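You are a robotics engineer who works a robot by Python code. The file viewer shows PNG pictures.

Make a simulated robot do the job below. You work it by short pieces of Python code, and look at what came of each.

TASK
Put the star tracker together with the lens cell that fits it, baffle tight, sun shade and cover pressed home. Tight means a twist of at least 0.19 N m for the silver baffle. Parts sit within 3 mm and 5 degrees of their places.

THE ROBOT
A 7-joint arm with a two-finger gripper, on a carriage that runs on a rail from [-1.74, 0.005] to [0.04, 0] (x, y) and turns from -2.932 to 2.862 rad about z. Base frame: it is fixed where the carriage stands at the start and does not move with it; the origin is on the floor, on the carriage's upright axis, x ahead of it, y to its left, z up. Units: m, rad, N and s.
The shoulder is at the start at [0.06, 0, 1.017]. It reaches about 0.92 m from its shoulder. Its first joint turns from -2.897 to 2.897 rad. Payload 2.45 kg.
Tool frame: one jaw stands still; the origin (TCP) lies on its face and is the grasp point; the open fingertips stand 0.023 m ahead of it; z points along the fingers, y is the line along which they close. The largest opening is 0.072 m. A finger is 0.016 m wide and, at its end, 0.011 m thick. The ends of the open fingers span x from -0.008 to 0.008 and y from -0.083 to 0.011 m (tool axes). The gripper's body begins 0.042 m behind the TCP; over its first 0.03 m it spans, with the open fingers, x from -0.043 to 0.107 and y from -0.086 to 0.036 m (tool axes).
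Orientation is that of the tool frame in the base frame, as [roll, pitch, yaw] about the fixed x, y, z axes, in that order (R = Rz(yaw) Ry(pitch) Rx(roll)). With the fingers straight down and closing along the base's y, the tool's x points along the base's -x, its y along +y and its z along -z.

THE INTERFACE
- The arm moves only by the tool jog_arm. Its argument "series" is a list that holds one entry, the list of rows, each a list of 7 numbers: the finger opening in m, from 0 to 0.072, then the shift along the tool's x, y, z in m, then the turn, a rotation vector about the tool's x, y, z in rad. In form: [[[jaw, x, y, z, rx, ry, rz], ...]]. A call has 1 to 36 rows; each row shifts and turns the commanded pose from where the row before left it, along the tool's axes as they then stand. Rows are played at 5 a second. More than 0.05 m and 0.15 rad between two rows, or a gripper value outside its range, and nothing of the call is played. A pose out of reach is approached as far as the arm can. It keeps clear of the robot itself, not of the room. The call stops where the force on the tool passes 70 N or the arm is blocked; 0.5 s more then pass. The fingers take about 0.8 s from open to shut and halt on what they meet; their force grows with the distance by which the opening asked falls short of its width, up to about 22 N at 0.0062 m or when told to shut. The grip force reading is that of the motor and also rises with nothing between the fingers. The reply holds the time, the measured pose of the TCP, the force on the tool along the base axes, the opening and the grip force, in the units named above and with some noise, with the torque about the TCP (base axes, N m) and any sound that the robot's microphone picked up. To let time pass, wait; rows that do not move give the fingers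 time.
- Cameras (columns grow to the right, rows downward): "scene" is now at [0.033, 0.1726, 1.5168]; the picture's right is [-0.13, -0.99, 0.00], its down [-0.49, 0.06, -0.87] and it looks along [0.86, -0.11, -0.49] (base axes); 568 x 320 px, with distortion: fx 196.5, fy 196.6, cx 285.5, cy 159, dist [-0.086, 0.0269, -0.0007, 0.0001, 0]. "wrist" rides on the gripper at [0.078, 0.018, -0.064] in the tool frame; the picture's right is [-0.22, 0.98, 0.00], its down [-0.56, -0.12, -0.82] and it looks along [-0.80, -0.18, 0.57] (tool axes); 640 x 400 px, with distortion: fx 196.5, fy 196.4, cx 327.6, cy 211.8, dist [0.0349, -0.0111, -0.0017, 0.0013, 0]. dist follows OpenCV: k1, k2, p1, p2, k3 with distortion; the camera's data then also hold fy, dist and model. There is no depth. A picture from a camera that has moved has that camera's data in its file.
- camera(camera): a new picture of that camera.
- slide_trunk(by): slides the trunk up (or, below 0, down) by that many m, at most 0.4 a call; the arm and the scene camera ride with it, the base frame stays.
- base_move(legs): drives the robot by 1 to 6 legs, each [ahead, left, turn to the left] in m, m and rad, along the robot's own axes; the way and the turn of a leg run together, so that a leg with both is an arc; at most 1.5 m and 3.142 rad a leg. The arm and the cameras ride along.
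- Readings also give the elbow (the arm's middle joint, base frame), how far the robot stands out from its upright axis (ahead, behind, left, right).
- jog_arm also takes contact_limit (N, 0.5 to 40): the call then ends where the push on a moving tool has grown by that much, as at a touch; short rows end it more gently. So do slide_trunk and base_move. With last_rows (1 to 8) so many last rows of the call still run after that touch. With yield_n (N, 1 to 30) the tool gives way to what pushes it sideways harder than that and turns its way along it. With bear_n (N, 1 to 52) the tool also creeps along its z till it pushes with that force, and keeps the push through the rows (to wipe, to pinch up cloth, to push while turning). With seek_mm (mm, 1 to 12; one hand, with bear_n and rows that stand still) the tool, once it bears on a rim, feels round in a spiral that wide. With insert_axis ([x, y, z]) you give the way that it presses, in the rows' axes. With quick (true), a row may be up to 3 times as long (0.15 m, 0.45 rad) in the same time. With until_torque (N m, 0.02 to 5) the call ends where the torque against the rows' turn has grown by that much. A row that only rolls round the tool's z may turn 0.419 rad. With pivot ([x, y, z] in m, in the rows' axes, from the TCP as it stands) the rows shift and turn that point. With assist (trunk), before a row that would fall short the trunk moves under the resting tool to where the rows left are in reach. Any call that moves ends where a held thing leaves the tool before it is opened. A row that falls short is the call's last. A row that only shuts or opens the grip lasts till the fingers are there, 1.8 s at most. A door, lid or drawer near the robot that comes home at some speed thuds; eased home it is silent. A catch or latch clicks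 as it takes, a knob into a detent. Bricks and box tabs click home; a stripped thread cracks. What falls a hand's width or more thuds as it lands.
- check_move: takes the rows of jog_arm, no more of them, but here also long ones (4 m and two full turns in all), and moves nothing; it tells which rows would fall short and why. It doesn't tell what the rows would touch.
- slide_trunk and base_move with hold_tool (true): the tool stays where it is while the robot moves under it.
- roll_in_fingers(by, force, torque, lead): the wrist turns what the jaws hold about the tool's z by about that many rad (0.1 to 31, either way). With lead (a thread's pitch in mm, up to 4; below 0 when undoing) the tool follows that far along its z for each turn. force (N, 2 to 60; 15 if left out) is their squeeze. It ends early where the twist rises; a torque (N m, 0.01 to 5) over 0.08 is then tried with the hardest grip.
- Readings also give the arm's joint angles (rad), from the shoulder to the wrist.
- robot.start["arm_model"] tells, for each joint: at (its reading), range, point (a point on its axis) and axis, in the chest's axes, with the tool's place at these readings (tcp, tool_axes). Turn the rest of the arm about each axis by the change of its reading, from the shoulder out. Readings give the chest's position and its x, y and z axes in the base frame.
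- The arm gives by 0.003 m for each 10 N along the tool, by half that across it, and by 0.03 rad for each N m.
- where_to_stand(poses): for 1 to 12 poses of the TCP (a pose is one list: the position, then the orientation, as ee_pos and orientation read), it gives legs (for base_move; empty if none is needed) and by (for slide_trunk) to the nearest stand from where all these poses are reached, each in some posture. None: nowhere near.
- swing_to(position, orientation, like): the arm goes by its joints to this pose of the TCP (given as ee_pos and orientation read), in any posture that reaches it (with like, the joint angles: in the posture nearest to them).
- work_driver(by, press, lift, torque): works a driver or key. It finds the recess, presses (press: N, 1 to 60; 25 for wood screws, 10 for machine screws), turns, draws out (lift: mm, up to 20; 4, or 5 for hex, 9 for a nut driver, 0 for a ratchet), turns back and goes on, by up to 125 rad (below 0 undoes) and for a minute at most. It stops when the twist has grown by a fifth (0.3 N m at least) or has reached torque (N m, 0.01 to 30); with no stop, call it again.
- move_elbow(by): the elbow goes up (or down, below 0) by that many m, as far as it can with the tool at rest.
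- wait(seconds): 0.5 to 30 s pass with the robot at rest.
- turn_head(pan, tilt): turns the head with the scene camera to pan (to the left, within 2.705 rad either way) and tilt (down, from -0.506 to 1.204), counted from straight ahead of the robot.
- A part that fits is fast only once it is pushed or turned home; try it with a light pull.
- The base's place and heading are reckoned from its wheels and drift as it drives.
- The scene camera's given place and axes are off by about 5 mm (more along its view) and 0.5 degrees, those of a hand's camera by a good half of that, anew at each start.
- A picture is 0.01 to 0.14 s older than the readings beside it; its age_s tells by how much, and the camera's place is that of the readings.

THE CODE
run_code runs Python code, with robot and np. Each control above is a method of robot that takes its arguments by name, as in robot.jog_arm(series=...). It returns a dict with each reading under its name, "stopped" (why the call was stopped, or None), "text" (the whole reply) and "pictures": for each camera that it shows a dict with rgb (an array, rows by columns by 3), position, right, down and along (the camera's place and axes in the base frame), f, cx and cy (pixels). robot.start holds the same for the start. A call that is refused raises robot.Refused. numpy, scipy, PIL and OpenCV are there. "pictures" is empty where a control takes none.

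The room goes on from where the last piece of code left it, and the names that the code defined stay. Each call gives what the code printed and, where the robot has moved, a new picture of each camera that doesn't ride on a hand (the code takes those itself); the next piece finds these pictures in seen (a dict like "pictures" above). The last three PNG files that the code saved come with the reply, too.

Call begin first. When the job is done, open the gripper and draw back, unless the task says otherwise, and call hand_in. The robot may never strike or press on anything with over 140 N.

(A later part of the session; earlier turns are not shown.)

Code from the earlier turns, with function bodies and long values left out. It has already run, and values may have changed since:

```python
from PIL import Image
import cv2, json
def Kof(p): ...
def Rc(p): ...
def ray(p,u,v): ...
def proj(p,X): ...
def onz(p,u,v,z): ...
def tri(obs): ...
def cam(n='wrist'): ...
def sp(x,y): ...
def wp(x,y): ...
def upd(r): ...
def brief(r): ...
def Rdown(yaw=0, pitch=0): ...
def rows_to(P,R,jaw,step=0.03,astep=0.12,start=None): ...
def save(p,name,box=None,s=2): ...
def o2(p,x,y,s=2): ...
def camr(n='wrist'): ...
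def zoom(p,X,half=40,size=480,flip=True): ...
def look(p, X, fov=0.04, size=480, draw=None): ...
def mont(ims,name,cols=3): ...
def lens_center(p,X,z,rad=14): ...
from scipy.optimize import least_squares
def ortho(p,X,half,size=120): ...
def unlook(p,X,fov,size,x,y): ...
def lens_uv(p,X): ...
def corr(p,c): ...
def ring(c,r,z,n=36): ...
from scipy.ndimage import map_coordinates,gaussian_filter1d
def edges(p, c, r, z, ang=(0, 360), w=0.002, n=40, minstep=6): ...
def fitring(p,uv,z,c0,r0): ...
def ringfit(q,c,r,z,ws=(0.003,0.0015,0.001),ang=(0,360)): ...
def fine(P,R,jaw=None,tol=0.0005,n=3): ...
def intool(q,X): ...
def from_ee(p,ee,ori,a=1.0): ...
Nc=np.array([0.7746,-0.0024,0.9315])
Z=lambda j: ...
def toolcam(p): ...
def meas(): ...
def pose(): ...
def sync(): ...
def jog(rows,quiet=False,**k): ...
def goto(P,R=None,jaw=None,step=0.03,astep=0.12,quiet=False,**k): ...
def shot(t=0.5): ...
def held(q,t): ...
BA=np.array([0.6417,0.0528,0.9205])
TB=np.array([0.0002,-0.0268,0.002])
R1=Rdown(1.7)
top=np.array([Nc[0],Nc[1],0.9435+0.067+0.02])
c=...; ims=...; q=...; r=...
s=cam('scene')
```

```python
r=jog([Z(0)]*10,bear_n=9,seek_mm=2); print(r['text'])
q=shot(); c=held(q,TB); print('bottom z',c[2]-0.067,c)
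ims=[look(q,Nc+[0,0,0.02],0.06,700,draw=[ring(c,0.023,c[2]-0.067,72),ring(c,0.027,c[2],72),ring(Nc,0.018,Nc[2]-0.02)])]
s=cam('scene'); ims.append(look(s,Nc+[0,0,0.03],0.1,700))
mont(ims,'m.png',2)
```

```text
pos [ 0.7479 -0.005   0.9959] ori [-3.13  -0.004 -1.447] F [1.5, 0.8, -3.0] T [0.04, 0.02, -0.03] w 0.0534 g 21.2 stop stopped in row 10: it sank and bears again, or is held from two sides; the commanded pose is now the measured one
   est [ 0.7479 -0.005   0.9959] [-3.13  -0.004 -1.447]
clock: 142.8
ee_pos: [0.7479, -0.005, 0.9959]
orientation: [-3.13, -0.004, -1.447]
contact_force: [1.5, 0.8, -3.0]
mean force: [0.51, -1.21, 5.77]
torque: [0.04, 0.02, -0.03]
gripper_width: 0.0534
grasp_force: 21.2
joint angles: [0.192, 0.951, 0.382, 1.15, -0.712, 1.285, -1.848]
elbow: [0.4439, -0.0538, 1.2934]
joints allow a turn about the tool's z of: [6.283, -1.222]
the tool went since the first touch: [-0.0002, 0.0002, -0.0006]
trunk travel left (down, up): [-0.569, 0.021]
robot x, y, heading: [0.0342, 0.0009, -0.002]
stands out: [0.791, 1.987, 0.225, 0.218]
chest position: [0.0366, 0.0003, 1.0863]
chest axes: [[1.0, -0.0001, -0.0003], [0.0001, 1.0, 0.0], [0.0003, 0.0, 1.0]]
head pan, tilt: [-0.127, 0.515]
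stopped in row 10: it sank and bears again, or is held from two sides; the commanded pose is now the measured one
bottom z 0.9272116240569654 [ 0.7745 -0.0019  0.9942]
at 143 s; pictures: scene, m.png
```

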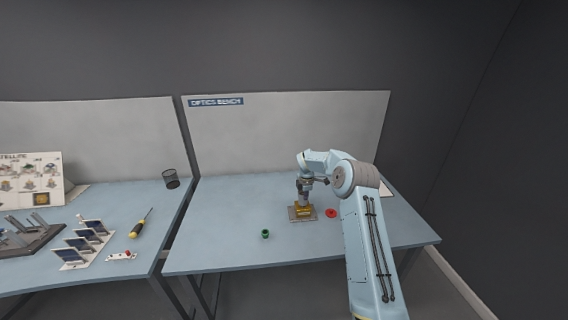

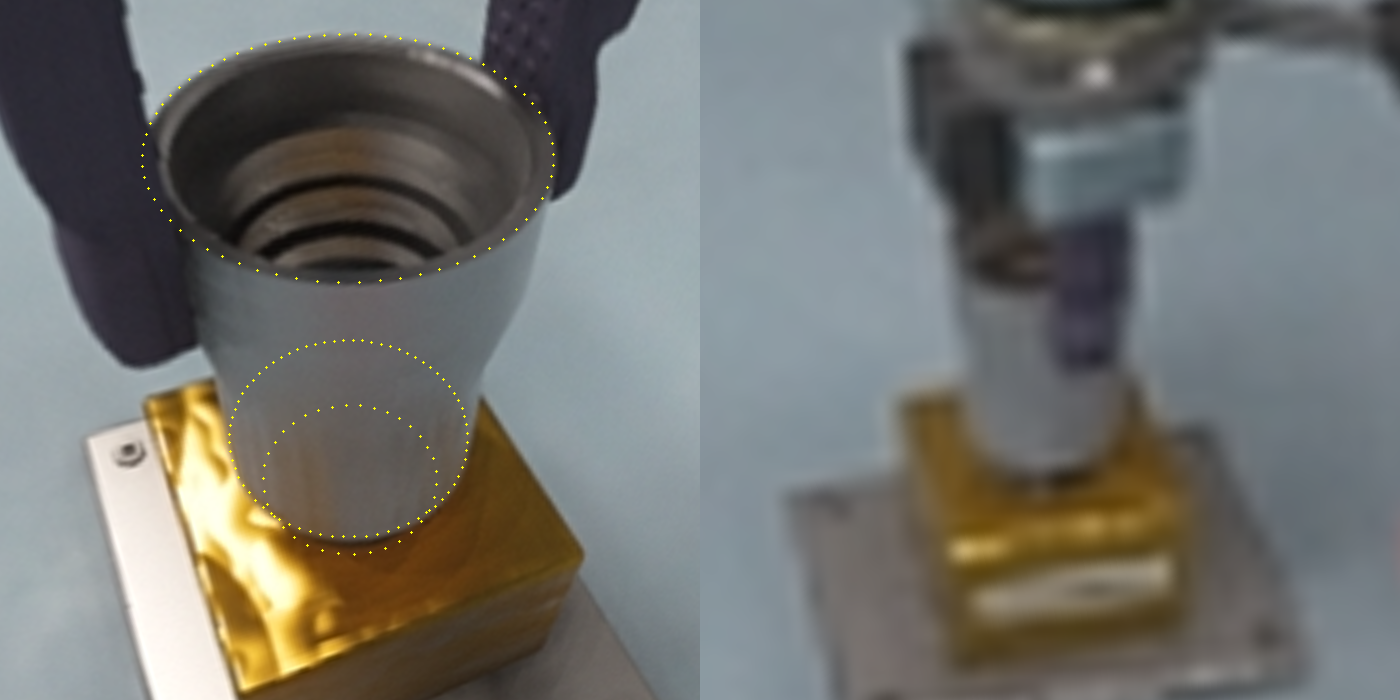

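```python
def axtorque(r):
    p,R=meas(); a=R.apply(TB*[1,1,0]); T=np.array(r['torque'])-np.cross(a,r['contact_force']); return T
p,R=pose(); Rv=Rdown(R.as_euler('xyz')[2]+np.pi); dv=(R.inv()*Rv).as_rotvec(); print(dv)
jog([[0,0,0,0,*map(float,dv*0.8)],Z(0)],pivot=[0.0002,-0.0268,0.069])
def turn(a,step=0.1,**k):
    n=int(round(a/step))
    r=jog([[0,0,0,0,0,0,step]]*n,quiet=True,pivot=[float(TB[0]),float(TB[1]),0],**k)
    p,R=meas(); print('yaw',round(r['orientation'][2],3),'rp',r['orientation'][:2],'axis',p+R.apply(TB),'F',r['contact_force'],'T',r['torque'],'Tax',axtorque(r).round(3),r['gripper_width'],r['stopped'],[l for l in r['text'].split('\n') if 'sound' in l or 'hear' in l or 'click' in l or 'crack' in l])
    return r
for i in range(3):
    r=turn(0.6,bear_n=5,until_torque=0.2)
    if r['stopped']: break
print(r['text'])
```

```text
[-0.0116 -0.004   0.    ]
pos [ 0.748  -0.005   0.9962] ori [-3.136 -0.002 -1.449] F [0.3, 0.1, -3.4] T [-0.04, -0.15, 0.01] w 0.0534 g 21.6 stop None
   est [ 0.748  -0.005   0.9962] [-3.136 -0.002 -1.449]
yaw -2.04 rp [-3.134, -0.002] axis [ 0.7731 -0.0025  0.9944] F [0.7, 0.1, 2.9] T [0.02, 0.06, 0.03] Tax [0.056 0.129 0.019] 0.0534 None []
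yaw -2.641 rp [-3.136, 0.003] axis [ 0.7741 -0.0015  0.9929] F [2.2, -0.2, 4.6] T [-0.04, 0.11, 0.07] Tax [0.069 0.168 0.021] 0.0534 None []
yaw 3.042 rp [-3.136, 0.006] axis [ 0.7755 -0.0028  0.9931] F [2.4, -0.9, 2.0] T [-0.02, 0.03, 0.08] Tax [0.033 0.024 0.013] 0.0534 None []
clock: 148.7
ee_pos: [0.7784, 0.0239, 0.995]
orientation: [-3.136, 0.006, 3.042]
contact_force: [2.4, -0.9, 2.0]
torque: [-0.02, 0.03, 0.08]
gripper_width: 0.0534
grasp_force: 21.3
joint angles: [-0.04, 1.023, -0.007, 0.937, -0.396, 1.391, -0.258]
elbow: [0.4625, 0.0135, 1.2644]
joints allow a turn about the tool's z of: [4.538, -2.967]
trunk travel left (down, up): [-0.569, 0.021]
robot x, y, heading: [0.0344, 0.0009, -0.002]
stands out: [0.797, 1.987, 0.225, 0.219]
chest position: [0.0365, 0.0003, 1.0865]
chest axes: [[1.0, -0.0001, 0.0], [0.0001, 1.0, 0.0001], [0.0, -0.0001, 1.0]]
head pan, tilt: [-0.127, 0.515]
at 149 s; pictures: scene
```

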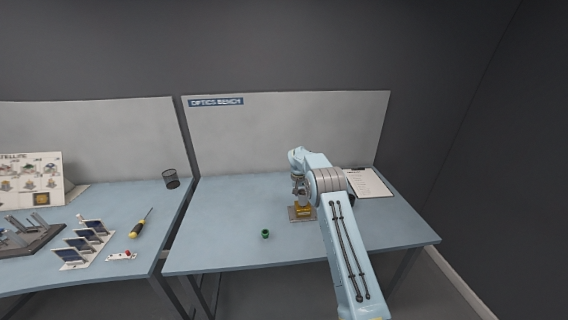

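```python
for i in range(6):
    r=turn(0.5,step=0.0625,bear_n=5,until_torque=0.2)
    if r['stopped'] or abs(axtorque(r)[2])>0.12: break
print(r['text'])
```

```text
yaw 2.54 rp [-3.137, 0.007] axis [ 0.7748 -0.0018  0.9932] F [1.6, 1.7, 3.6] T [-0.24, 0.13, 0.05] Tax [-0.161  0.075  0.041] 0.0534 None []
yaw 2.039 rp [-3.141, 0.004] axis [ 0.7743 -0.0035  0.9937] F [3.1, 0.0, 5.7] T [-0.04, 0.08, 0.11] Tax [ 0.028 -0.057  0.073] 0.0534 None []
yaw 1.541 rp [3.141, 0.006] axis [ 0.7749 -0.0025  0.9934] F [1.6, -0.2, 3.5] T [0.03, 0.11, 0.02] Tax [0.027 0.016 0.016] 0.0534 None []
yaw 1.039 rp [-3.14, 0.0] axis [ 0.7748 -0.002   0.9927] F [5.0, 0.1, 4.4] T [0.1, 0.35, 0.03] Tax [0.039 0.249 0.101] 0.0534 None []
yaw 0.532 rp [3.14, -0.002] axis [ 0.7751 -0.0022  0.9927] F [2.8, -0.7, 3.4] T [-0.03, 0.13, 0.0] Tax [-0.109  0.084  0.056] 0.0534 None []
yaw 0.042 rp [-3.141, 0.0] axis [ 0.7738 -0.0023  0.9922] F [-1.4, 0.4, 3.5] T [-0.03, 0.06, 0.06] Tax [-0.124  0.057  0.023] 0.0534 None []
clock: 160.4
ee_pos: [0.7747, -0.0291, 0.9942]
orientation: [-3.141, 0.0, 0.042]
contact_force: [-1.4, 0.4, 3.5]
torque: [-0.03, 0.06, 0.06]
gripper_width: 0.0534
grasp_force: 21.2
joint angles: [-0.206, 1.093, -0.646, 0.946, 0.164, 1.494, 2.334]
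elbow: [0.4664, 0.0549, 1.2479]
joints allow a turn about the tool's z of: [1.571, -5.934]
trunk travel left (down, up): [-0.569, 0.021]
robot x, y, heading: [0.0343, 0.0009, -0.002]
stands out: [0.847, 1.987, 0.225, 0.218]
chest position: [0.0362, 0.0004, 1.0865]
chest axes: [[1.0, 0.0, 0.0002], [0.0, 1.0, -0.0001], [-0.0002, 0.0001, 1.0]]
head pan, tilt: [-0.127, 0.515]
at 160 s; pictures: scene
```

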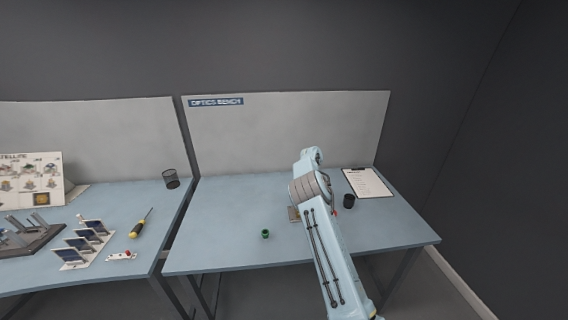

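```python
jog([Z(0.060),Z(0.072)],quiet=True); jog([[0.072,0,0.0035,0,0,0,0]]*2,quiet=True)
TO=np.array([0.0002,-0.0338,0.002]); top=np.array([0.7746,-0.0023,0.9925])
rows=[];cur=pose()
for yaw in np.linspace(-3.1,1.7,41):
    R=Rdown(yaw); P=top-R.apply(TO); rows+=rows_to(P,R,0.072,step=0.03,astep=0.14,start=cur); cur=(P,R)
r=jog(rows[:21],contact_limit=6)
if not r['stopped']: r=jog(rows[21:],contact_limit=6)
q=shot(); print(r['joint angles'])
mont([look(q,top-[0,0,0.02],0.05,900,draw=[ring(top,0.027,top[2],72),ring(top,0.023,top[2]-0.067,72)])],'m.png',1)
```

```text
pos [0.7976 0.0229 0.9925] ori [3.141 0.    2.438] F [0.2, 0.0, -0.7] T [-0.01, 0.01, 0.0] w 0.0714 g 0.1 stop None
   est [0.7968 0.0233 0.994 ] [3.1414 0.     2.4407]
pos [ 0.7414 -0.0057  0.9923] ori [ 3.14  -0.002 -1.439] F [-0.3, -1.0, 0.5] T [0.02, 0.04, -0.01] w 0.0714 g 0.0 stop None
   est [ 0.7413 -0.0063  0.9936] [ 3.1413 -0.0004 -1.4416]
[0.178, 0.941, 0.346, 1.175, -0.67, 1.269, -1.871]
at 173 s; pictures: scene, m.png
```

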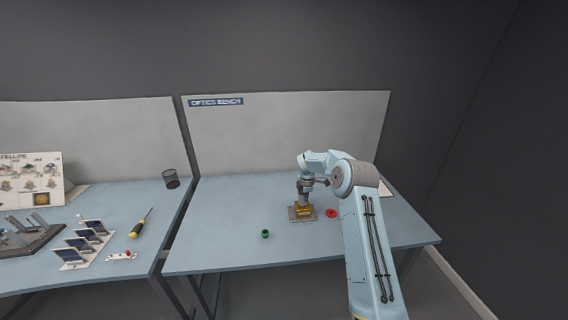

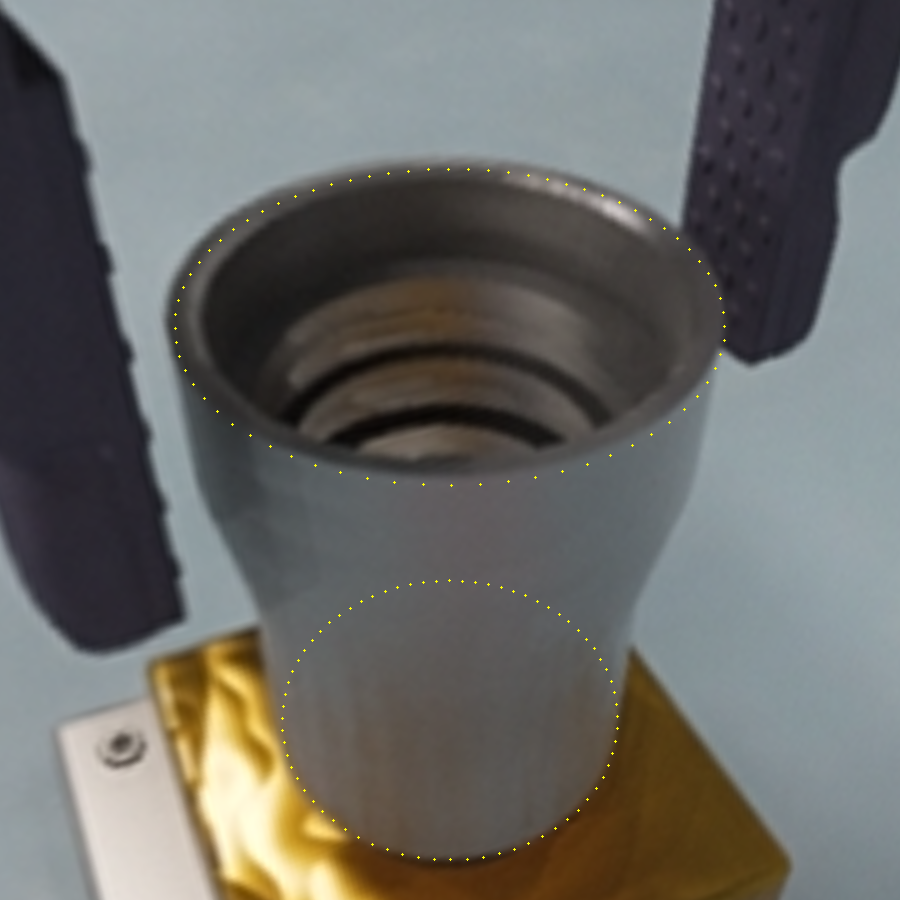

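```python
jog([[0.072,0,-0.0031,0,0,0,0]]*2+[Z(0.072)],quiet=True)
jog([Z(0.064),Z(0.058),Z(0.054),Z(0.050),Z(0.046)],quiet=True); r=jog([Z(0.0)])
r=upd(robot.wait(seconds=1)); brief(r)
for i in range(9):
    r=turn(0.5,step=0.0625,bear_n=4,until_torque=0.2)
    if r['stopped'] or abs(axtorque(r)[2])>0.15: break
print(r['text'])
```

```text
pos [ 0.7491 -0.0052  0.9932] ori [-3.139 -0.003 -1.447] F [0.5, 0.0, -0.4] T [0.0, 0.01, -0.01] w 0.0546 g 21.8 stop None
   est [ 0.7479 -0.0054  0.9934] [ 3.1407 -0.0008 -1.4422]
pos [ 0.7491 -0.0052  0.9932] ori [-3.139 -0.003 -1.447] F [0.1, -0.6, 1.1] T [0.02, 0.01, -0.03] w 0.0546 g 21.8 stop None
yaw -1.94 rp [3.141, -0.004] axis [ 0.7749 -0.0024  0.9899] F [-2.3, -0.1, 2.6] T [0.0, 0.01, 0.01] Tax [0.026 0.075 0.035] 0.0546 None []
yaw -2.44 rp [3.141, -0.003] axis [ 0.7745 -0.0016  0.9904] F [-2.8, -1.4, 4.7] T [0.0, 0.0, -0.04] Tax [0.097 0.081 0.042] 0.0546 None []
yaw -2.938 rp [-3.138, -0.002] axis [ 0.7748 -0.0024  0.992 ] F [-1.9, 0.6, 4.5] T [-0.01, 0.04, 0.02] Tax [0.108 0.064 0.067] 0.0546 None []
yaw 2.844 rp [-3.14, -0.001] axis [ 0.7744 -0.0017  0.9896] F [-1.8, 1.6, 3.3] T [-0.01, 0.02, -0.03] Tax [ 0.074 -0.006  0.029] 0.0546 None []
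yaw 2.339 rp [-3.139, -0.002] axis [ 0.7746 -0.0016  0.9892] F [-0.1, 0.6, 5.3] T [0.04, 0.04, 0.02] Tax [ 0.138 -0.063  0.033] 0.0546 None []
yaw 1.845 rp [-3.141, 0.001] axis [ 0.7742 -0.0015  0.9896] F [3.8, -0.7, 4.9] T [0.02, 0.07, 0.05] Tax [ 0.055 -0.057  0.005] 0.0546 None []
yaw 1.34 rp [-3.141, 0.001] axis [ 0.7737 -0.0022  0.9895] F [0.8, 1.0, 3.3] T [0.03, 0.06, 0.01] Tax [ 0.009 -0.026  0.041] 0.0546 None []
yaw 0.842 rp [-3.14, 0.0] axis [ 0.7745 -0.0027  0.9899] F [3.0, -0.2, 4.2] T [0.03, 0.06, 0.02] Tax [-0.046 -0.024  0.07 ] 0.0546 None []
yaw 0.343 rp [-3.14, -0.005] axis [ 0.775  -0.0045  0.9895] F [1.2, 0.5, 4.7] T [0.0, 0.03, 0.03] Tax [-0.119 -0.012  0.065] 0.0546 None []
clock: 194.4
ee_pos: [0.7838, -0.0298, 0.9915]
orientation: [-3.14, -0.005, 0.343]
contact_force: [1.2, 0.5, 4.7]
torque: [0.0, 0.03, 0.03]
gripper_width: 0.0546
grasp_force: 21.2
joint angles: [-0.183, 1.114, -0.613, 0.888, 0.134, 1.511, 2.054]
elbow: [0.471, 0.0467, 1.2381]
joints allow a turn about the tool's z of: [1.745, -5.585]
trunk travel left (down, up): [-0.569, 0.021]
robot x, y, heading: [0.0343, 0.0009, -0.002]
stands out: [0.853, 1.987, 0.225, 0.219]
chest position: [0.0363, 0.0004, 1.0865]
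chest axes: [[1.0, 0.0001, 0.0002], [-0.0001, 1.0, -0.0001], [-0.0002, 0.0001, 1.0]]
head pan, tilt: [-0.127, 0.515]
at 194 s; pictures: scene
```

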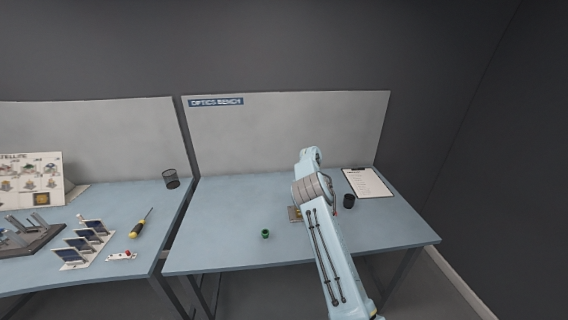

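```python
def unwind(dz=0.0,y1=1.7):
    p,R=pose(); y0=(R.as_euler('xyz')[2]+np.pi+np.pi)%(2*np.pi)-np.pi
    if y0>2.5: y0-=2*np.pi
    jog([Z(0.060),Z(0.072)],quiet=True); jog([[0.072,0,0.0035,0,0,0,0]]*2,quiet=True)
    top=np.array([0.7746,-0.0023,p[2]-0.002+dz]); rows=[];cur=pose()
    for yaw in np.linspace(y0,y1,int(abs(y1-y0)/0.125)+2):
        R=Rdown(yaw); P=top-R.apply(TO); rows+=rows_to(P,R,0.072,step=0.03,astep=0.14,start=cur); cur=(P,R)
    r=jog(rows[:21],quiet=True,contact_limit=6)
    if not r['stopped'] and len(rows)>21: r=jog(rows[21:],contact_limit=6)
    assert not r['stopped'],r['text']
def regrip():
    jog([[0.072,0,-0.0031,0,0,0,0]]*2+[Z(0.072)],quiet=True)
    jog([Z(0.064),Z(0.058),Z(0.054),Z(0.050),Z(0.046)],quiet=True); r=jog([Z(0.0)])
unwind(); q=shot(); top=np.array([0.7746,-0.0023,0.9905])
mont([look(q,top-[0,0,0.02],0.05,700,draw=[ring(top,0.027,top[2],72),ring(top,0.023,top[2]-0.067,72)])],'m.png',1)
regrip()
for i in range(9):
    r=turn(0.5,step=0.0625,bear_n=4,until_torque=0.2)
    if r['stopped'] or abs(axtorque(r)[2])>0.15: break
print(r['text'])
```

```text
pos [ 0.7403 -0.0051  0.9913] ori [ 3.134 -0.008 -1.437] F [0.5, 1.1, -0.2] T [0.0, 0.01, -0.01] w 0.0718 g 0.0 stop None
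   est [ 0.7411 -0.0059  0.9911] [ 3.1391 -0.0029 -1.4407]
pos [ 0.747  -0.0033  0.9915] ori [ 3.134 -0.006 -1.441] F [0.1, 0.7, -0.8] T [0.0, 0.01, 0.0] w 0.0544 g 21.7 stop None
   est [ 0.7472 -0.0046  0.9913] [ 3.1378 -0.0037 -1.4408]
yaw -1.942 rp [-3.138, -0.005] axis [0.7758 0.0008 0.9882] F [4.2, -0.3, 3.6] T [-0.03, -0.23, 0.09] Tax [ 0.006 -0.141  0.056] 0.0544 None []
yaw -2.438 rp [-3.132, -0.005] axis [ 0.7753 -0.001   0.9885] F [7.1, -0.2, 4.4] T [-0.02, -0.12, 0.19] Tax [ 0.07  -0.046  0.047] 0.0544 None []
yaw -2.93 rp [-3.13, 0.004] axis [ 0.7753 -0.0017  0.9871] F [7.9, -2.8, 4.2] T [-0.22, -0.02, 0.2] Tax [-0.111  0.     0.008] 0.0544 None []
yaw 2.853 rp [-3.135, 0.004] axis [ 0.7757 -0.0018  0.9879] F [6.2, -3.2, 3.0] T [-0.23, 0.04, 0.26] Tax [-0.154  0.015  0.076] 0.0544 None []
yaw 2.351 rp [-3.136, 0.007] axis [ 0.7752 -0.0021  0.9869] F [6.3, -5.7, 4.8] T [-0.18, 0.16, 0.23] Tax [-0.091  0.067  0.003] 0.0539 None []
yaw 1.846 rp [-3.138, 0.008] axis [ 0.7754 -0.0024  0.9864] F [6.8, -3.5, 2.9] T [0.0, 0.12, 0.24] Tax [0.02  0.044 0.101] 0.0539 None []
yaw 1.343 rp [-3.139, 0.008] axis [ 0.7752 -0.0027  0.9856] F [4.5, -3.2, 3.8] T [0.03, 0.1, 0.12] Tax [0.006 0.001 0.065] 0.0539 None []
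yaw 0.85 rp [3.141, 0.009] axis [ 0.775  -0.003   0.9855] F [3.4, -4.9, 4.0] T [0.1, 0.07, 0.06] Tax [ 0.029 -0.01   0.023] 0.0539 None []
yaw 0.341 rp [3.138, 0.002] axis [ 0.7738 -0.0027  0.9864] F [3.7, -4.8, 3.9] T [0.11, 0.09, -0.01] Tax [0.012 0.056 0.042] 0.0539 None []
clock: 228.0
ee_pos: [0.7826, -0.028, 0.9885]
orientation: [3.138, 0.002, 0.341]
contact_force: [3.7, -4.8, 3.9]
torque: [0.11, 0.09, -0.01]
gripper_width: 0.0539
grasp_force: 21.8
joint angles: [-0.195, 1.124, -0.646, 0.892, 0.157, 1.517, 2.042]
elbow: [0.4724, 0.0495, 1.2316]
joints allow a turn about the tool's z of: [1.745, -5.585]
trunk travel left (down, up): [-0.569, 0.021]
robot x, y, heading: [0.0344, 0.0009, -0.002]
stands out: [0.853, 1.987, 0.224, 0.218]
chest position: [0.0365, -0.0, 1.0865]
chest axes: [[1.0, -0.0001, 0.0], [0.0001, 1.0, 0.0003], [0.0, -0.0003, 1.0]]
head pan, tilt: [-0.127, 0.515]
at 228 s; pictures: scene, m.png
```

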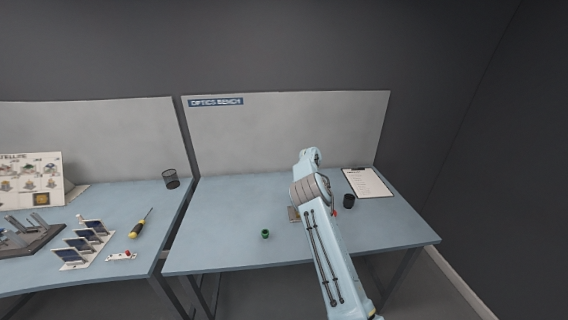

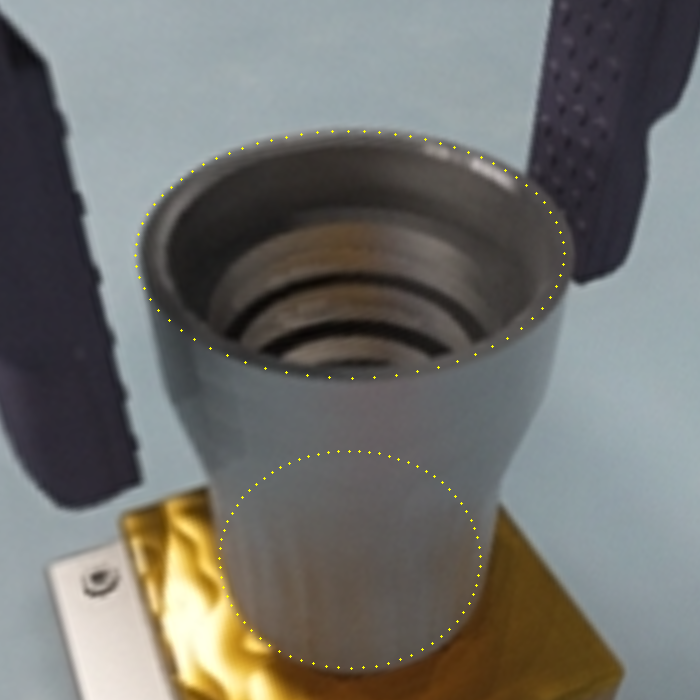

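```python
def relax(n=3):
    for i in range(n):
        r=upd(robot.wait(seconds=0.5)); F=np.array(r.get('mean force',r['contact_force']),float); F[2]=0
        if np.linalg.norm(F)<1.5: break
        d=pose()[1].inv().apply(F*0.00013); jog([[0,*map(float,d),0,0,0],Z(0)],quiet=True)
    print('side',F)
unwind(); regrip(); relax()
for i in range(9):
    r=turn(0.5,step=0.0625,bear_n=4,until_torque=0.2)
    if r['stopped'] or abs(axtorque(r)[2])>0.15: break
    if np.hypot(*r['contact_force'][:2])>4: relax(1)
print(r['text'])
```

```text
pos [ 0.7412 -0.0044  0.9861] ori [-3.141 -0.001 -1.435] F [0.4, 1.0, -0.9] T [-0.03, -0.01, 0.01] w 0.0719 g 0.1 stop None
   est [ 0.7413 -0.0054  0.9874] [-3.1411 -0.0001 -1.4393]
pos [ 0.7472 -0.003   0.9875] ori [ 3.138 -0.005 -1.439] F [-2.5, 0.0, -0.2] T [0.04, -0.23, -0.04] w 0.0544 g 21.7 stop None
   est [ 0.7473 -0.0042  0.9875] [ 3.1415 -0.0006 -1.4393]
side [ 0.09 -0.1   0.  ]
yaw -1.934 rp [-3.139, 0.004] axis [ 0.776  -0.      0.9839] F [3.1, 1.8, 4.4] T [-0.05, -0.23, 0.11] Tax [-0.007 -0.12   0.035] 0.0544 None []
yaw -2.431 rp [-3.139, 0.004] axis [ 0.7762 -0.0002  0.9839] F [7.3, 0.4, 4.8] T [-0.03, -0.12, 0.23] Tax [ 0.068 -0.037  0.074] 0.0544 None []
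side [6.62 0.76 0.  ]
yaw -2.932 rp [-3.136, 0.002] axis [ 0.7772 -0.0017  0.9837] F [4.1, 0.4, 3.2] T [-0.05, -0.04, 0.14] Tax [ 0.034 -0.023  0.03 ] 0.0544 None []
side [ 4.12 -0.47  0.  ]
yaw 2.852 rp [-3.135, 0.008] axis [ 0.777  -0.0023  0.9833] F [3.8, -1.2, 4.6] T [-0.02, -0.06, 0.14] Tax [ 0.098 -0.097  0.033] 0.0544 None []
yaw 2.353 rp [-3.139, 0.004] axis [ 0.7769 -0.0034  0.9828] F [0.1, -5.2, 3.0] T [-0.04, -0.1, 0.14] Tax [ 0.016 -0.157  0.039] 0.0544 None []
side [ 1.96 -4.62  0.  ]
yaw 1.853 rp [-3.139, 0.003] axis [ 0.7742 -0.0039  0.9838] F [1.5, -4.6, 3.8] T [-0.08, 0.1, 0.2] Tax [-0.053  0.002  0.07 ] 0.0544 None []
side [ 0.28 -4.95  0.  ]
yaw 1.353 rp [-3.136, 0.006] axis [ 0.7746 -0.0036  0.983 ] F [-5.7, -3.6, 5.4] T [0.03, 0.02, 0.19] Tax [-0.003 -0.12   0.062] 0.0544 None []
side [-3.15 -3.71  0.  ]
yaw 0.855 rp [-3.136, 0.002] axis [ 0.7738 -0.0045  0.9818] F [-6.1, -1.9, 4.6] T [0.04, 0.08, 0.2] Tax [-0.042 -0.012  0.054] 0.0544 None []
side [-6.36 -2.13  0.  ]
yaw 0.349 rp [-3.138, 0.003] axis [ 0.7733 -0.0029  0.9816] F [-6.9, -1.3, 4.5] T [0.17, 0.23, 0.23] Tax [0.056 0.19  0.044] 0.0544 None []
side [-7.25 -0.7   0.  ]
clock: 269.5
ee_pos: [0.7823, -0.0282, 0.9835]
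orientation: [-3.138, 0.003, 0.349]
contact_force: [-6.9, -1.3, 4.5]
torque: [0.17, 0.23, 0.23]
gripper_width: 0.0544
grasp_force: 21.5
joint angles: [-0.194, 1.133, -0.651, 0.888, 0.168, 1.524, 2.025]
elbow: [0.4727, 0.0494, 1.2292]
joints allow a turn about the tool's z of: [1.745, -5.585]
trunk travel left (down, up): [-0.569, 0.021]
robot x, y, heading: [0.0343, 0.0009, -0.002]
stands out: [0.852, 1.987, 0.225, 0.219]
chest position: [0.0356, 0.0006, 1.0845]
chest axes: [[1.0, 0.0, 0.0008], [0.0, 1.0, 0.0], [-0.0008, 0.0, 1.0]]
head pan, tilt: [-0.127, 0.515]
at 271 s; pictures: scene
```

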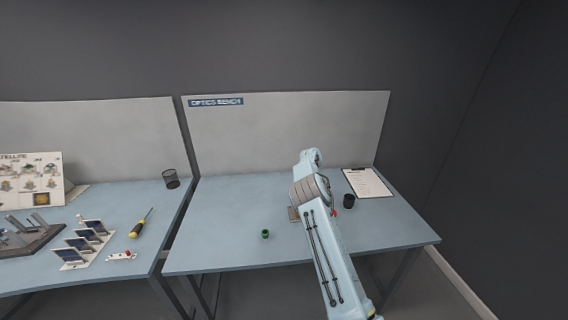

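```python
unwind(y1=0.0)
def fit3(q,c,r,ws=(0.002,0.001,0.0008),ang=(0,360),zsig=0.002):
    c=np.array(c,float); z0=c[2]
    for w in ws:
        uv=edges(q,c,r,c[2],w=w,n=72,ang=ang,minstep=3)
        rs=[ray(q,*u) for u in uv]; o=rs[0][0]; D=np.array([d for _,d in rs])
        def f(x):
            Q=o+D*((x[2]-o[2])/D[:,2])[:,None]; return np.r_[np.hypot(Q[:,0]-x[0],Q[:,1]-x[1])-r,(x[2]-z0)/zsig*0.0002]
        s=least_squares(f,c,loss='cauchy',f_scale=0.0002,x_scale=0.001); c=s.x
    return c,round(float(np.median(np.abs(s.fun))),5)
q=shot(); top=np.array([0.7746,-0.0023,0.985]); c,e=fit3(q,top,0.027); print(c,e,intool(q,c))
ims=[look(q,top-[0,0,0.02],0.05,700,draw=[ring(top,0.027,top[2],72)])]
p,R=pose(); goto(p+[0,0,0.04],R,quiet=True); goto([0.70,0.05,1.025],Rdown(),quiet=True); goto([0.68,0.06,0.95],Rdown(0,-0.3))
q=shot(); ims.append(look(q,Nc+[0,0,0.01],0.06,700,draw=[ring(top,0.027,top[2],72),ring(top,0.023,0.9115,72)]))
mont(ims,'m.png',2)
```

```text
pos [0.777  0.0319 0.9829] ori [-3.139  0.003  3.139] F [-0.3, 0.3, 0.3] T [0.0, -0.02, -0.03] w 0.0718 g 0.2 stop None
   est [0.7756 0.0315 0.9834] [-3.1403  0.0015  3.1414]
[ 0.7723 -0.001   0.9864] 0.00035 [ 0.0033 -0.0326 -0.003 ]
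pos [0.6809 0.0586 0.9499] ori [3.138 0.3   3.138] F [-0.4, -0.5, -0.4] T [0.05, 0.01, 0.0] w 0.0718 g 0.0 stop None
   est [0.6802 0.0596 0.95  ] [3.1407 0.3    3.1407]
at 283 s; pictures: scene, m.png
```

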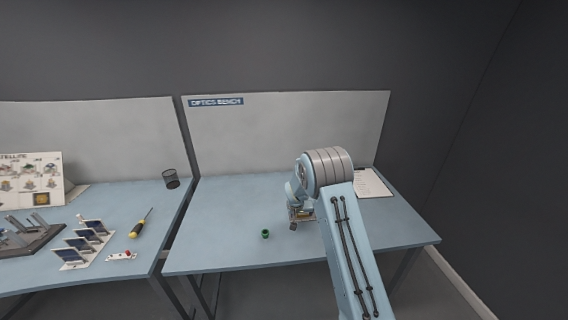

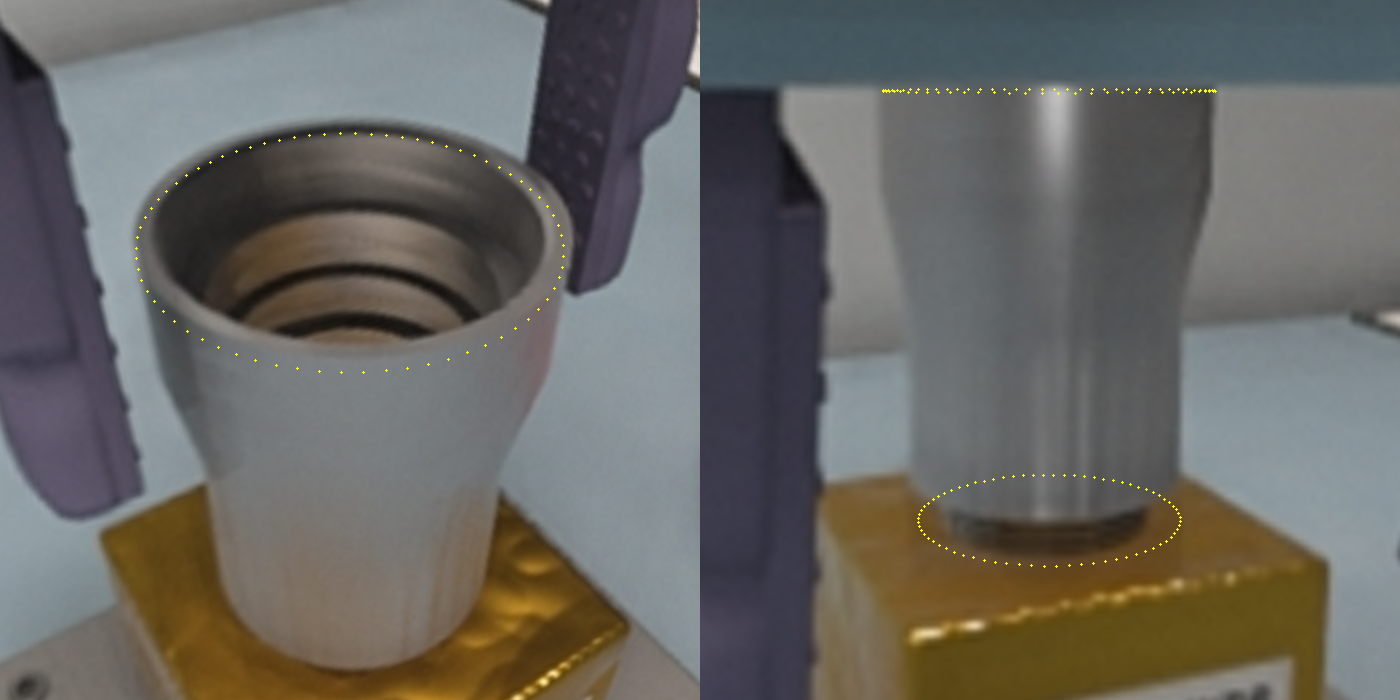

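```python
goto([0.68,0.05,1.04],Rdown(),quiet=True)
top=np.array([0.7746,-0.0023,0.987]); R1=Rdown(1.7)
goto(top+[0,0,0.045]-Rdown().apply(TO),Rdown(),quiet=True)
goto(top+[0,0,0.045]-R1.apply(TO),R1,quiet=True)
for dz in [0.03,0.015,0.005,0]: goto(top+[0,0,dz]-R1.apply(TO),R1,step=0.008,quiet=True,contact_limit=4)
q=shot(); c,e=fit3(q,top,0.027,zsig=0.0005); print(c,e,intool(q,c))
mont([look(q,top-[0,0,0.02],0.05,700,draw=[ring(top,0.027,top[2],72)])],'m.png',1)
regrip(); relax()
for i in range(9):
    r=turn(0.5,step=0.0625,bear_n=4,until_torque=0.2)
    if r['stopped'] or abs(axtorque(r)[2])>0.15: break
print(r['text'])
```

```text
[ 0.7745 -0.0025  0.9879] 0.00012 [ 0.0003 -0.0336  0.0012]
pos [ 0.7478 -0.0055  0.9893] ori [ 3.139 -0.004 -1.446] F [-0.2, 1.1, -0.1] T [0.0, -0.29, 0.0] w 0.0544 g 21.3 stop None
   est [ 0.7474 -0.0057  0.9892] [ 3.1413  0.0011 -1.444 ]
side [0.32 0.09 0.  ]
yaw -1.941 rp [-3.137, -0.003] axis [ 0.7749 -0.0015  0.9869] F [1.7, 1.1, 3.5] T [-0.02, -0.22, 0.07] Tax [ 0.015 -0.133  0.026] 0.0544 None []
yaw -2.021 rp [-3.14, -0.004] axis [ 0.7747 -0.0016  0.9864] F [0.1, -0.6, -0.3] T [0.02, 0.04, -0.23] Tax [ 0.016  0.033 -0.217] 0.0544 stopped in row 3: the torque grew by the amount asked; the commanded pose is now the measured one []
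clock: 299.6
ee_pos: [0.7507, 0.0103, 0.9884]
orientation: [-3.14, -0.004, -2.021]
contact_force: [0.1, -0.6, -0.3]
torque: [0.02, 0.04, -0.23]
gripper_width: 0.0544
grasp_force: 22.1
joint angles: [0.058, 0.949, 0.155, 1.127, -0.501, 1.262, -1.363]
elbow: [0.4475, -0.0136, 1.2916]
joints allow a turn about the tool's z of: [5.934, -1.92]
trunk travel left (down, up): [-0.569, 0.021]
robot x, y, heading: [0.0343, 0.0009, -0.002]
stands out: [0.794, 1.987, 0.225, 0.219]
chest position: [0.0351, 0.0003, 1.0859]
chest axes: [[1.0, -0.0001, -0.0001], [0.0001, 1.0, 0.0], [0.0001, 0.0, 1.0]]
head pan, tilt: [-0.127, 0.515]
stopped in row 3: the torque grew by the amount asked; the commanded pose is now the measured one
at 300 s; pictures: scene, m.png
```

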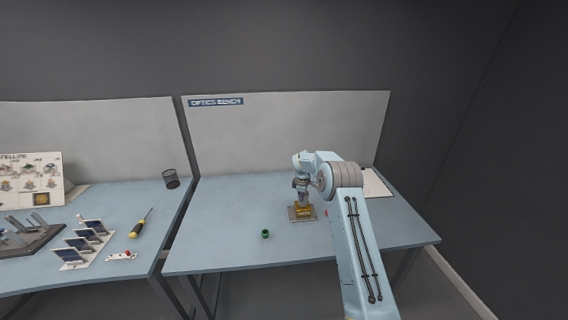

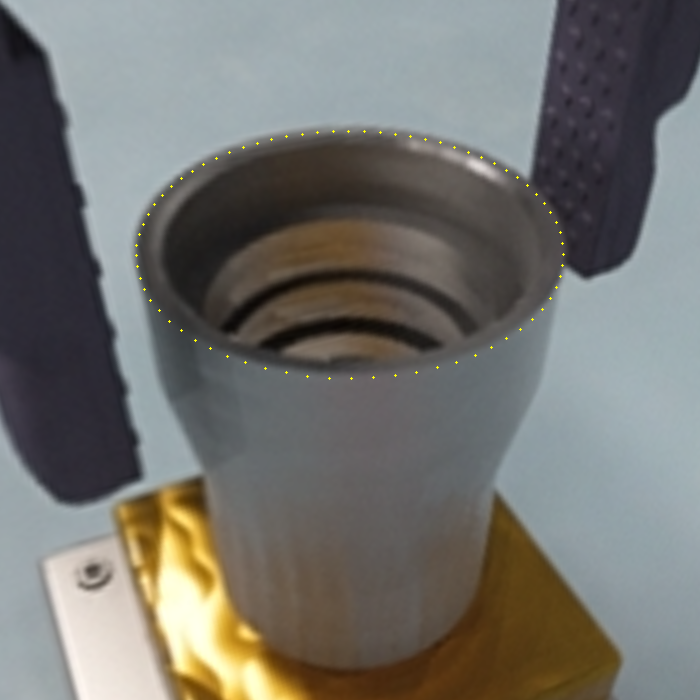

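```python
def meanT(n=4):
    Ts=[];Fs=[]
    for i in range(n):
        r=upd(robot.wait(seconds=0.5)); Ts.append(axtorque(r)); Fs.append(r['contact_force'])
    return np.mean(Ts,0),np.mean(Fs,0)
print(meanT())
for i in range(25):
    r=jog([[0,0,0,0,0,0,0.005],Z(0)],quiet=True,pivot=[0.0002,-0.0272,0])
    T,F=meanT(3); print(i,r['orientation'][2],T.round(3),F.round(1),r['stopped'],[k for k in r if 'sound' in k])
    if T[2]>0.29: break
print(r['text'])
```

```text
(array([ 0.06  ,  0.0727, -0.2454]), array([ 0.8  , -0.275,  0.425]))
0 -2.021 [ 0.012 -0.002 -0.013] [ 0.1 -0.1 -0.1] None []
1 -2.023 [0.005 0.018 0.273] [ 0.1 -2.4  0.5] None []
2 -2.028 [-0.013  0.004  0.279] [ 0.1 -2.1  0.6] None []
3 -2.03 [-0.005  0.013  0.251] [ 0.3 -2.6  0.4] None []
4 -2.036 [-0.009 -0.007  0.257] [-0.2 -2.7  0.1] None []
5 -2.039 [-0.007  0.016  0.256] [-0.3 -2.9  0.2] None []
6 -2.045 [0.015 0.034 0.214] [ 2.2 -0.2 -0.1] None []
7 -2.05 [0.05  0.063 0.282] [0.2 1.1 0. ] None []
8 -2.053 [0.063 0.076 0.217] [ 0.5  2.6 -0. ] None []
9 -2.058 [0.06  0.103 0.209] [ 0.8  2.6 -0.6] None []
10 -2.06 [0.09  0.115 0.24 ] [ 3.6  0.6 -0.5] None []
11 -2.071 [0.039 0.057 0.258] [-0.5  0.5 -0.6] None []
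12 -2.071 [0.051 0.056 0.225] [0.2 0.8 0.1] None []
13 -2.08 [0.043 0.066 0.241] [-0.6  0.6 -0. ] None []
14 -2.089 [0.074 0.106 0.24 ] [ 1.  -0.3  0.3] None []
15 -2.089 [0.06  0.127 0.237] [ 0.6 -0.5  0. ] None []
16 -2.098 [0.028 0.1   0.195] [ 0.  -2.7  0.1] None []
17 -2.105 [0.022 0.01  0.163] [ 0.1  0.1 -0.1] None []
18 -2.105 [0.02  0.004 0.208] [0.3 0.3 0.5] None []
19 -2.117 [ 0.014 -0.052  0.134] [ 3.5 -0.  -0.2] None []
20 -2.117 [ 0.005 -0.039  0.114] [3.9 0.2 0.4] None []
21 -2.121 [0.014 0.013 0.213] [ 0.3 -0.2  0.3] None []
22 -2.131 [0.037 0.069 0.228] [ 1.1 -0.2  2.8] None []
23 -2.131 [0.013 0.079 0.208] [ 1.  -0.1  2.8] None []
24 -2.144 [0.003 0.05  0.188] [ 4.  -1.2  2.7] None []
clock: 352.3
ee_pos: [0.7534, 0.0134, 0.9884]
orientation: [-3.133, -0.003, -2.144]
contact_force: [4.3, -1.2, 2.0]
torque: [-0.02, 0.0, 0.24]
gripper_width: 0.0544
grasp_force: 21.8
joint angles: [0.038, 0.951, 0.129, 1.121, -0.48, 1.264, -1.253]
elbow: [0.4483, -0.0073, 1.2905]
joints allow a turn about the tool's z of: [5.76, -1.92]
trunk travel left (down, up): [-0.569, 0.021]
robot x, y, heading: [0.0344, 0.0009, -0.002]
stands out: [0.793, 1.987, 0.225, 0.219]
chest position: [0.0353, 0.0003, 1.086]
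chest axes: [[1.0, -0.0001, -0.0002], [0.0001, 1.0, 0.0001], [0.0002, -0.0001, 1.0]]
head pan, tilt: [-0.127, 0.515]
at 354 s; pictures: scene
```

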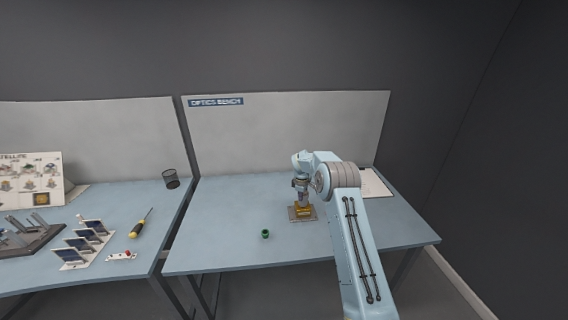

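```python
def unwrap(q,a0,z0=0.924,z1=0.945,r=0.023,span=60,c=(0.7746,-0.0023)):
    t=a0+np.radians(np.linspace(-span,span,span*2*8+1)); zs=np.linspace(z1,z0,100)
    X=np.stack([c[0]+r*np.cos(t)[None]+0*zs[:,None],c[1]+r*np.sin(t)[None]+0*zs[:,None],zs[:,None]+0*t[None]],-1)
    uv=proj(q,X.reshape(-1,3)).reshape(100,-1,2).astype(np.float32)
    return cv2.remap(q['rgb'].astype(np.float32).mean(2),uv[...,0],uv[...,1],cv2.INTER_CUBIC)
def avgshot(n=4):
    q=shot(); a=[q['rgb'].astype(np.float32)]
    for i in range(n-1): a.append(cam()['rgb'].astype(np.float32))
    q['rgb']=np.mean(a,0); return q
Q=[avgshot()]
for i in range(4):
    r=jog([[0,0,0,0,0,0,0.01]]*4+[Z(0)],quiet=True,pivot=[0.0002,-0.0272,0]); 
    print(r['orientation'][2],r['torque'],axtorque(r).round(3),r['contact_force'],len(r['text'].split('\n')),r['text'].split('\n')[-1])
    Q.append(avgshot())
a0=np.arctan2(Q[2]['position'][1]+0.0023,Q[2]['position'][0]-0.7746)
rows=[]
for q in Q:
    u=unwrap(q,a0); u=u-gaussian_filter1d(u,30,axis=1); u=gaussian_filter1d(u,8,axis=0); rows.append(np.clip(128+u*35,0,255)); rows.append(np.zeros((4,u.shape[1])))
Image.fromarray(np.vstack(rows).astype(np.uint8)).save('m.png')
print([np.degrees(q['Rt'].as_euler('xyz')[2]).round(1) for q in Q])
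```

```text
-2.175 [0.05, 0.08, 0.23] [0.051 0.082 0.239] [1.7, -1.6, 0.1] 16 head pan, tilt: [-0.127, 0.515]
-2.209 [-0.02, 0.02, 0.43] [0.02  0.073 0.387] [1.2, 1.1, 2.5] 16 head pan, tilt: [-0.127, 0.515]
-2.253 [0.05, -0.06, 0.39] [ 0.093 -0.009  0.313] [3.9, 0.5, 2.5] 16 head pan, tilt: [-0.127, 0.515]
-2.295 [-0.02, -0.04, 0.34] [ 0.014 -0.002  0.333] [0.5, -0.1, 1.9] 16 head pan, tilt: [-0.127, 0.515]
[np.float64(-122.8), np.float64(-124.6), np.float64(-126.6), np.float64(-129.1), np.float64(-131.5)]
at 361 s; pictures: scene, m.png
```

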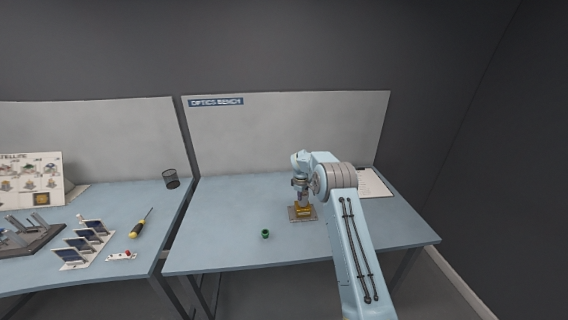

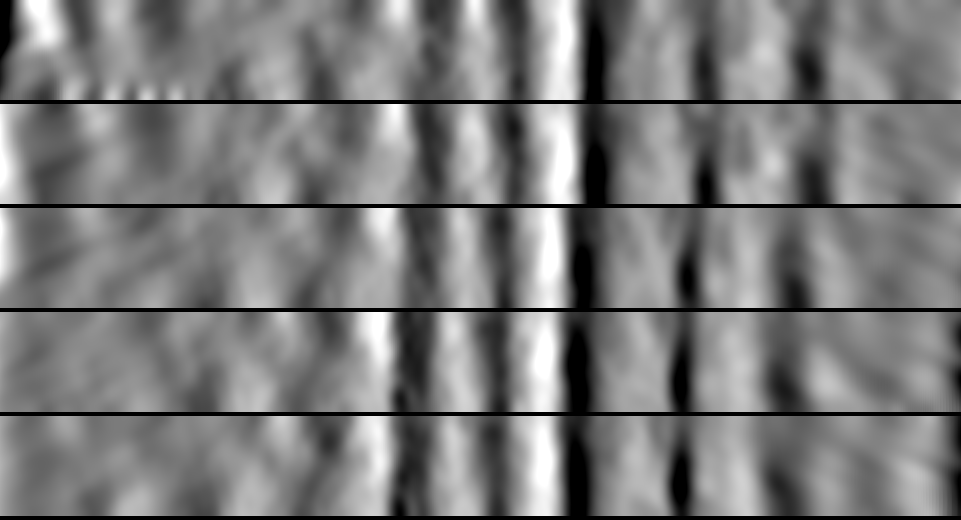

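```python
print(meanT(4))
jog([Z(0.060),Z(0.072)]); jog([[0.072,0,0.0035,0,0,0,0]]*2,quiet=True)
q=shot(); top=np.array([0.7746,-0.0023,0.987]); print(fit3(q,top,0.027,zsig=0.001))
jog([[0.072,0,0,-0.02,0,0,0]]*3,quiet=True)
goto([0.72,-0.10,1.05],Rdown(0),quiet=True)
SH=np.array([0.792,-0.256,0.913]); CV=np.array([0.749,-0.145,0.86])
goto([0.70,-0.10,0.97],Rdown(-0.3)); qc=shot()
goto([0.70,-0.19,0.97],Rdown(-0.3),quiet=True)
goto([0.69,-0.19,0.915],Rdown(-0.35,-0.2)); qb=shot()
goto([0.70,-0.19,0.99],Rdown(-0.35,-0.2),quiet=True)
goto([0.76,-0.21,0.99],Rdown(-0.35,-0.2)); qa=shot()
mont([look(qa,SH-[0,0,0.03],0.055,600,draw=[ring(SH,0.029,SH[2]),ring(SH,0.023,0.8535)]),look(qb,SH-[0,0,0.03],0.055,600,draw=[ring(SH,0.029,SH[2]),ring(SH,0.023,0.8535)]),
      look(qc,CV,0.045,600,draw=[ring(CV,0.029,CV[2])]),look(qb,CV,0.045,600,draw=[ring(CV,0.029,CV[2])])],'m.png',2)
save(qb,'v0.png') if qb['rgb'].dtype==np.uint8 else None
for pit in [0,-0.1,-0.2,-0.3]:
    print(pit,robot.check_move(series=[rows_to([0.802,-0.228,0.915],Rdown(-0.35,pit),0.072,step=0.1,astep=0.3)])['text'])
    print(pit,robot.check_move(series=[rows_to([0.765,-0.246,0.915],Rdown(1.2,0),0.072,step=0.1,astep=0.3)])['text']) if pit==0 else 0
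```

```text
(array([0.0295, 0.0123, 0.3261]), array([0.275, 0.325, 2.625]))
pos [0.7539 0.0171 0.9878] ori [-3.137 -0.004 -2.304] F [-0.1, -0.5, -0.6] T [-0.01, 0.0, -0.03] w 0.0716 g 0.0 stop None
   est [0.7552 0.0174 0.9886] [-3.136 -0.005 -2.295]
(array([ 0.772 , -0.0021,  0.9876]), 0.00028)
pos [ 0.7008 -0.0989  0.9691] ori [3.141 0.002 2.837] F [-1.0, -0.4, 0.1] T [0.03, -0.03, -0.01] w 0.0716 g 0.0 stop None
   est [ 0.7002 -0.0997  0.9698] [3.1414 0.0005 2.8404]
pos [ 0.6879 -0.1895  0.9171] ori [3.137 0.203 2.789] F [-1.1, 0.6, -0.2] T [-0.02, -0.03, 0.01] w 0.0716 g 0.1 stop None
   est [ 0.6895 -0.1899  0.9155] [3.1404 0.2008 2.7909]
pos [ 0.7586 -0.2084  0.9896] ori [-3.137  0.197  2.794] F [0.1, -0.1, -0.6] T [-0.01, -0.02, -0.02] w 0.0716 g 0.1 stop None
   est [ 0.7597 -0.2096  0.9899] [-3.1404  0.1993  2.7922]
0 would fall short: row 1 (row 1: the arm is stretched; short by 0.008 m and 0.017 rad; no clear posture reaches the last pose from here; it does with the tool turned by [0.227, -0.471, 0.0] rad about the base axes; with assist the robot looks for a place from which the rows are in reach)
0 every row is in reach
-0.1 every row is in reach
-0.2 every row is in reach
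-0.3 every row is in reach
at 375 s; pictures: scene, m.png, v0.png
```

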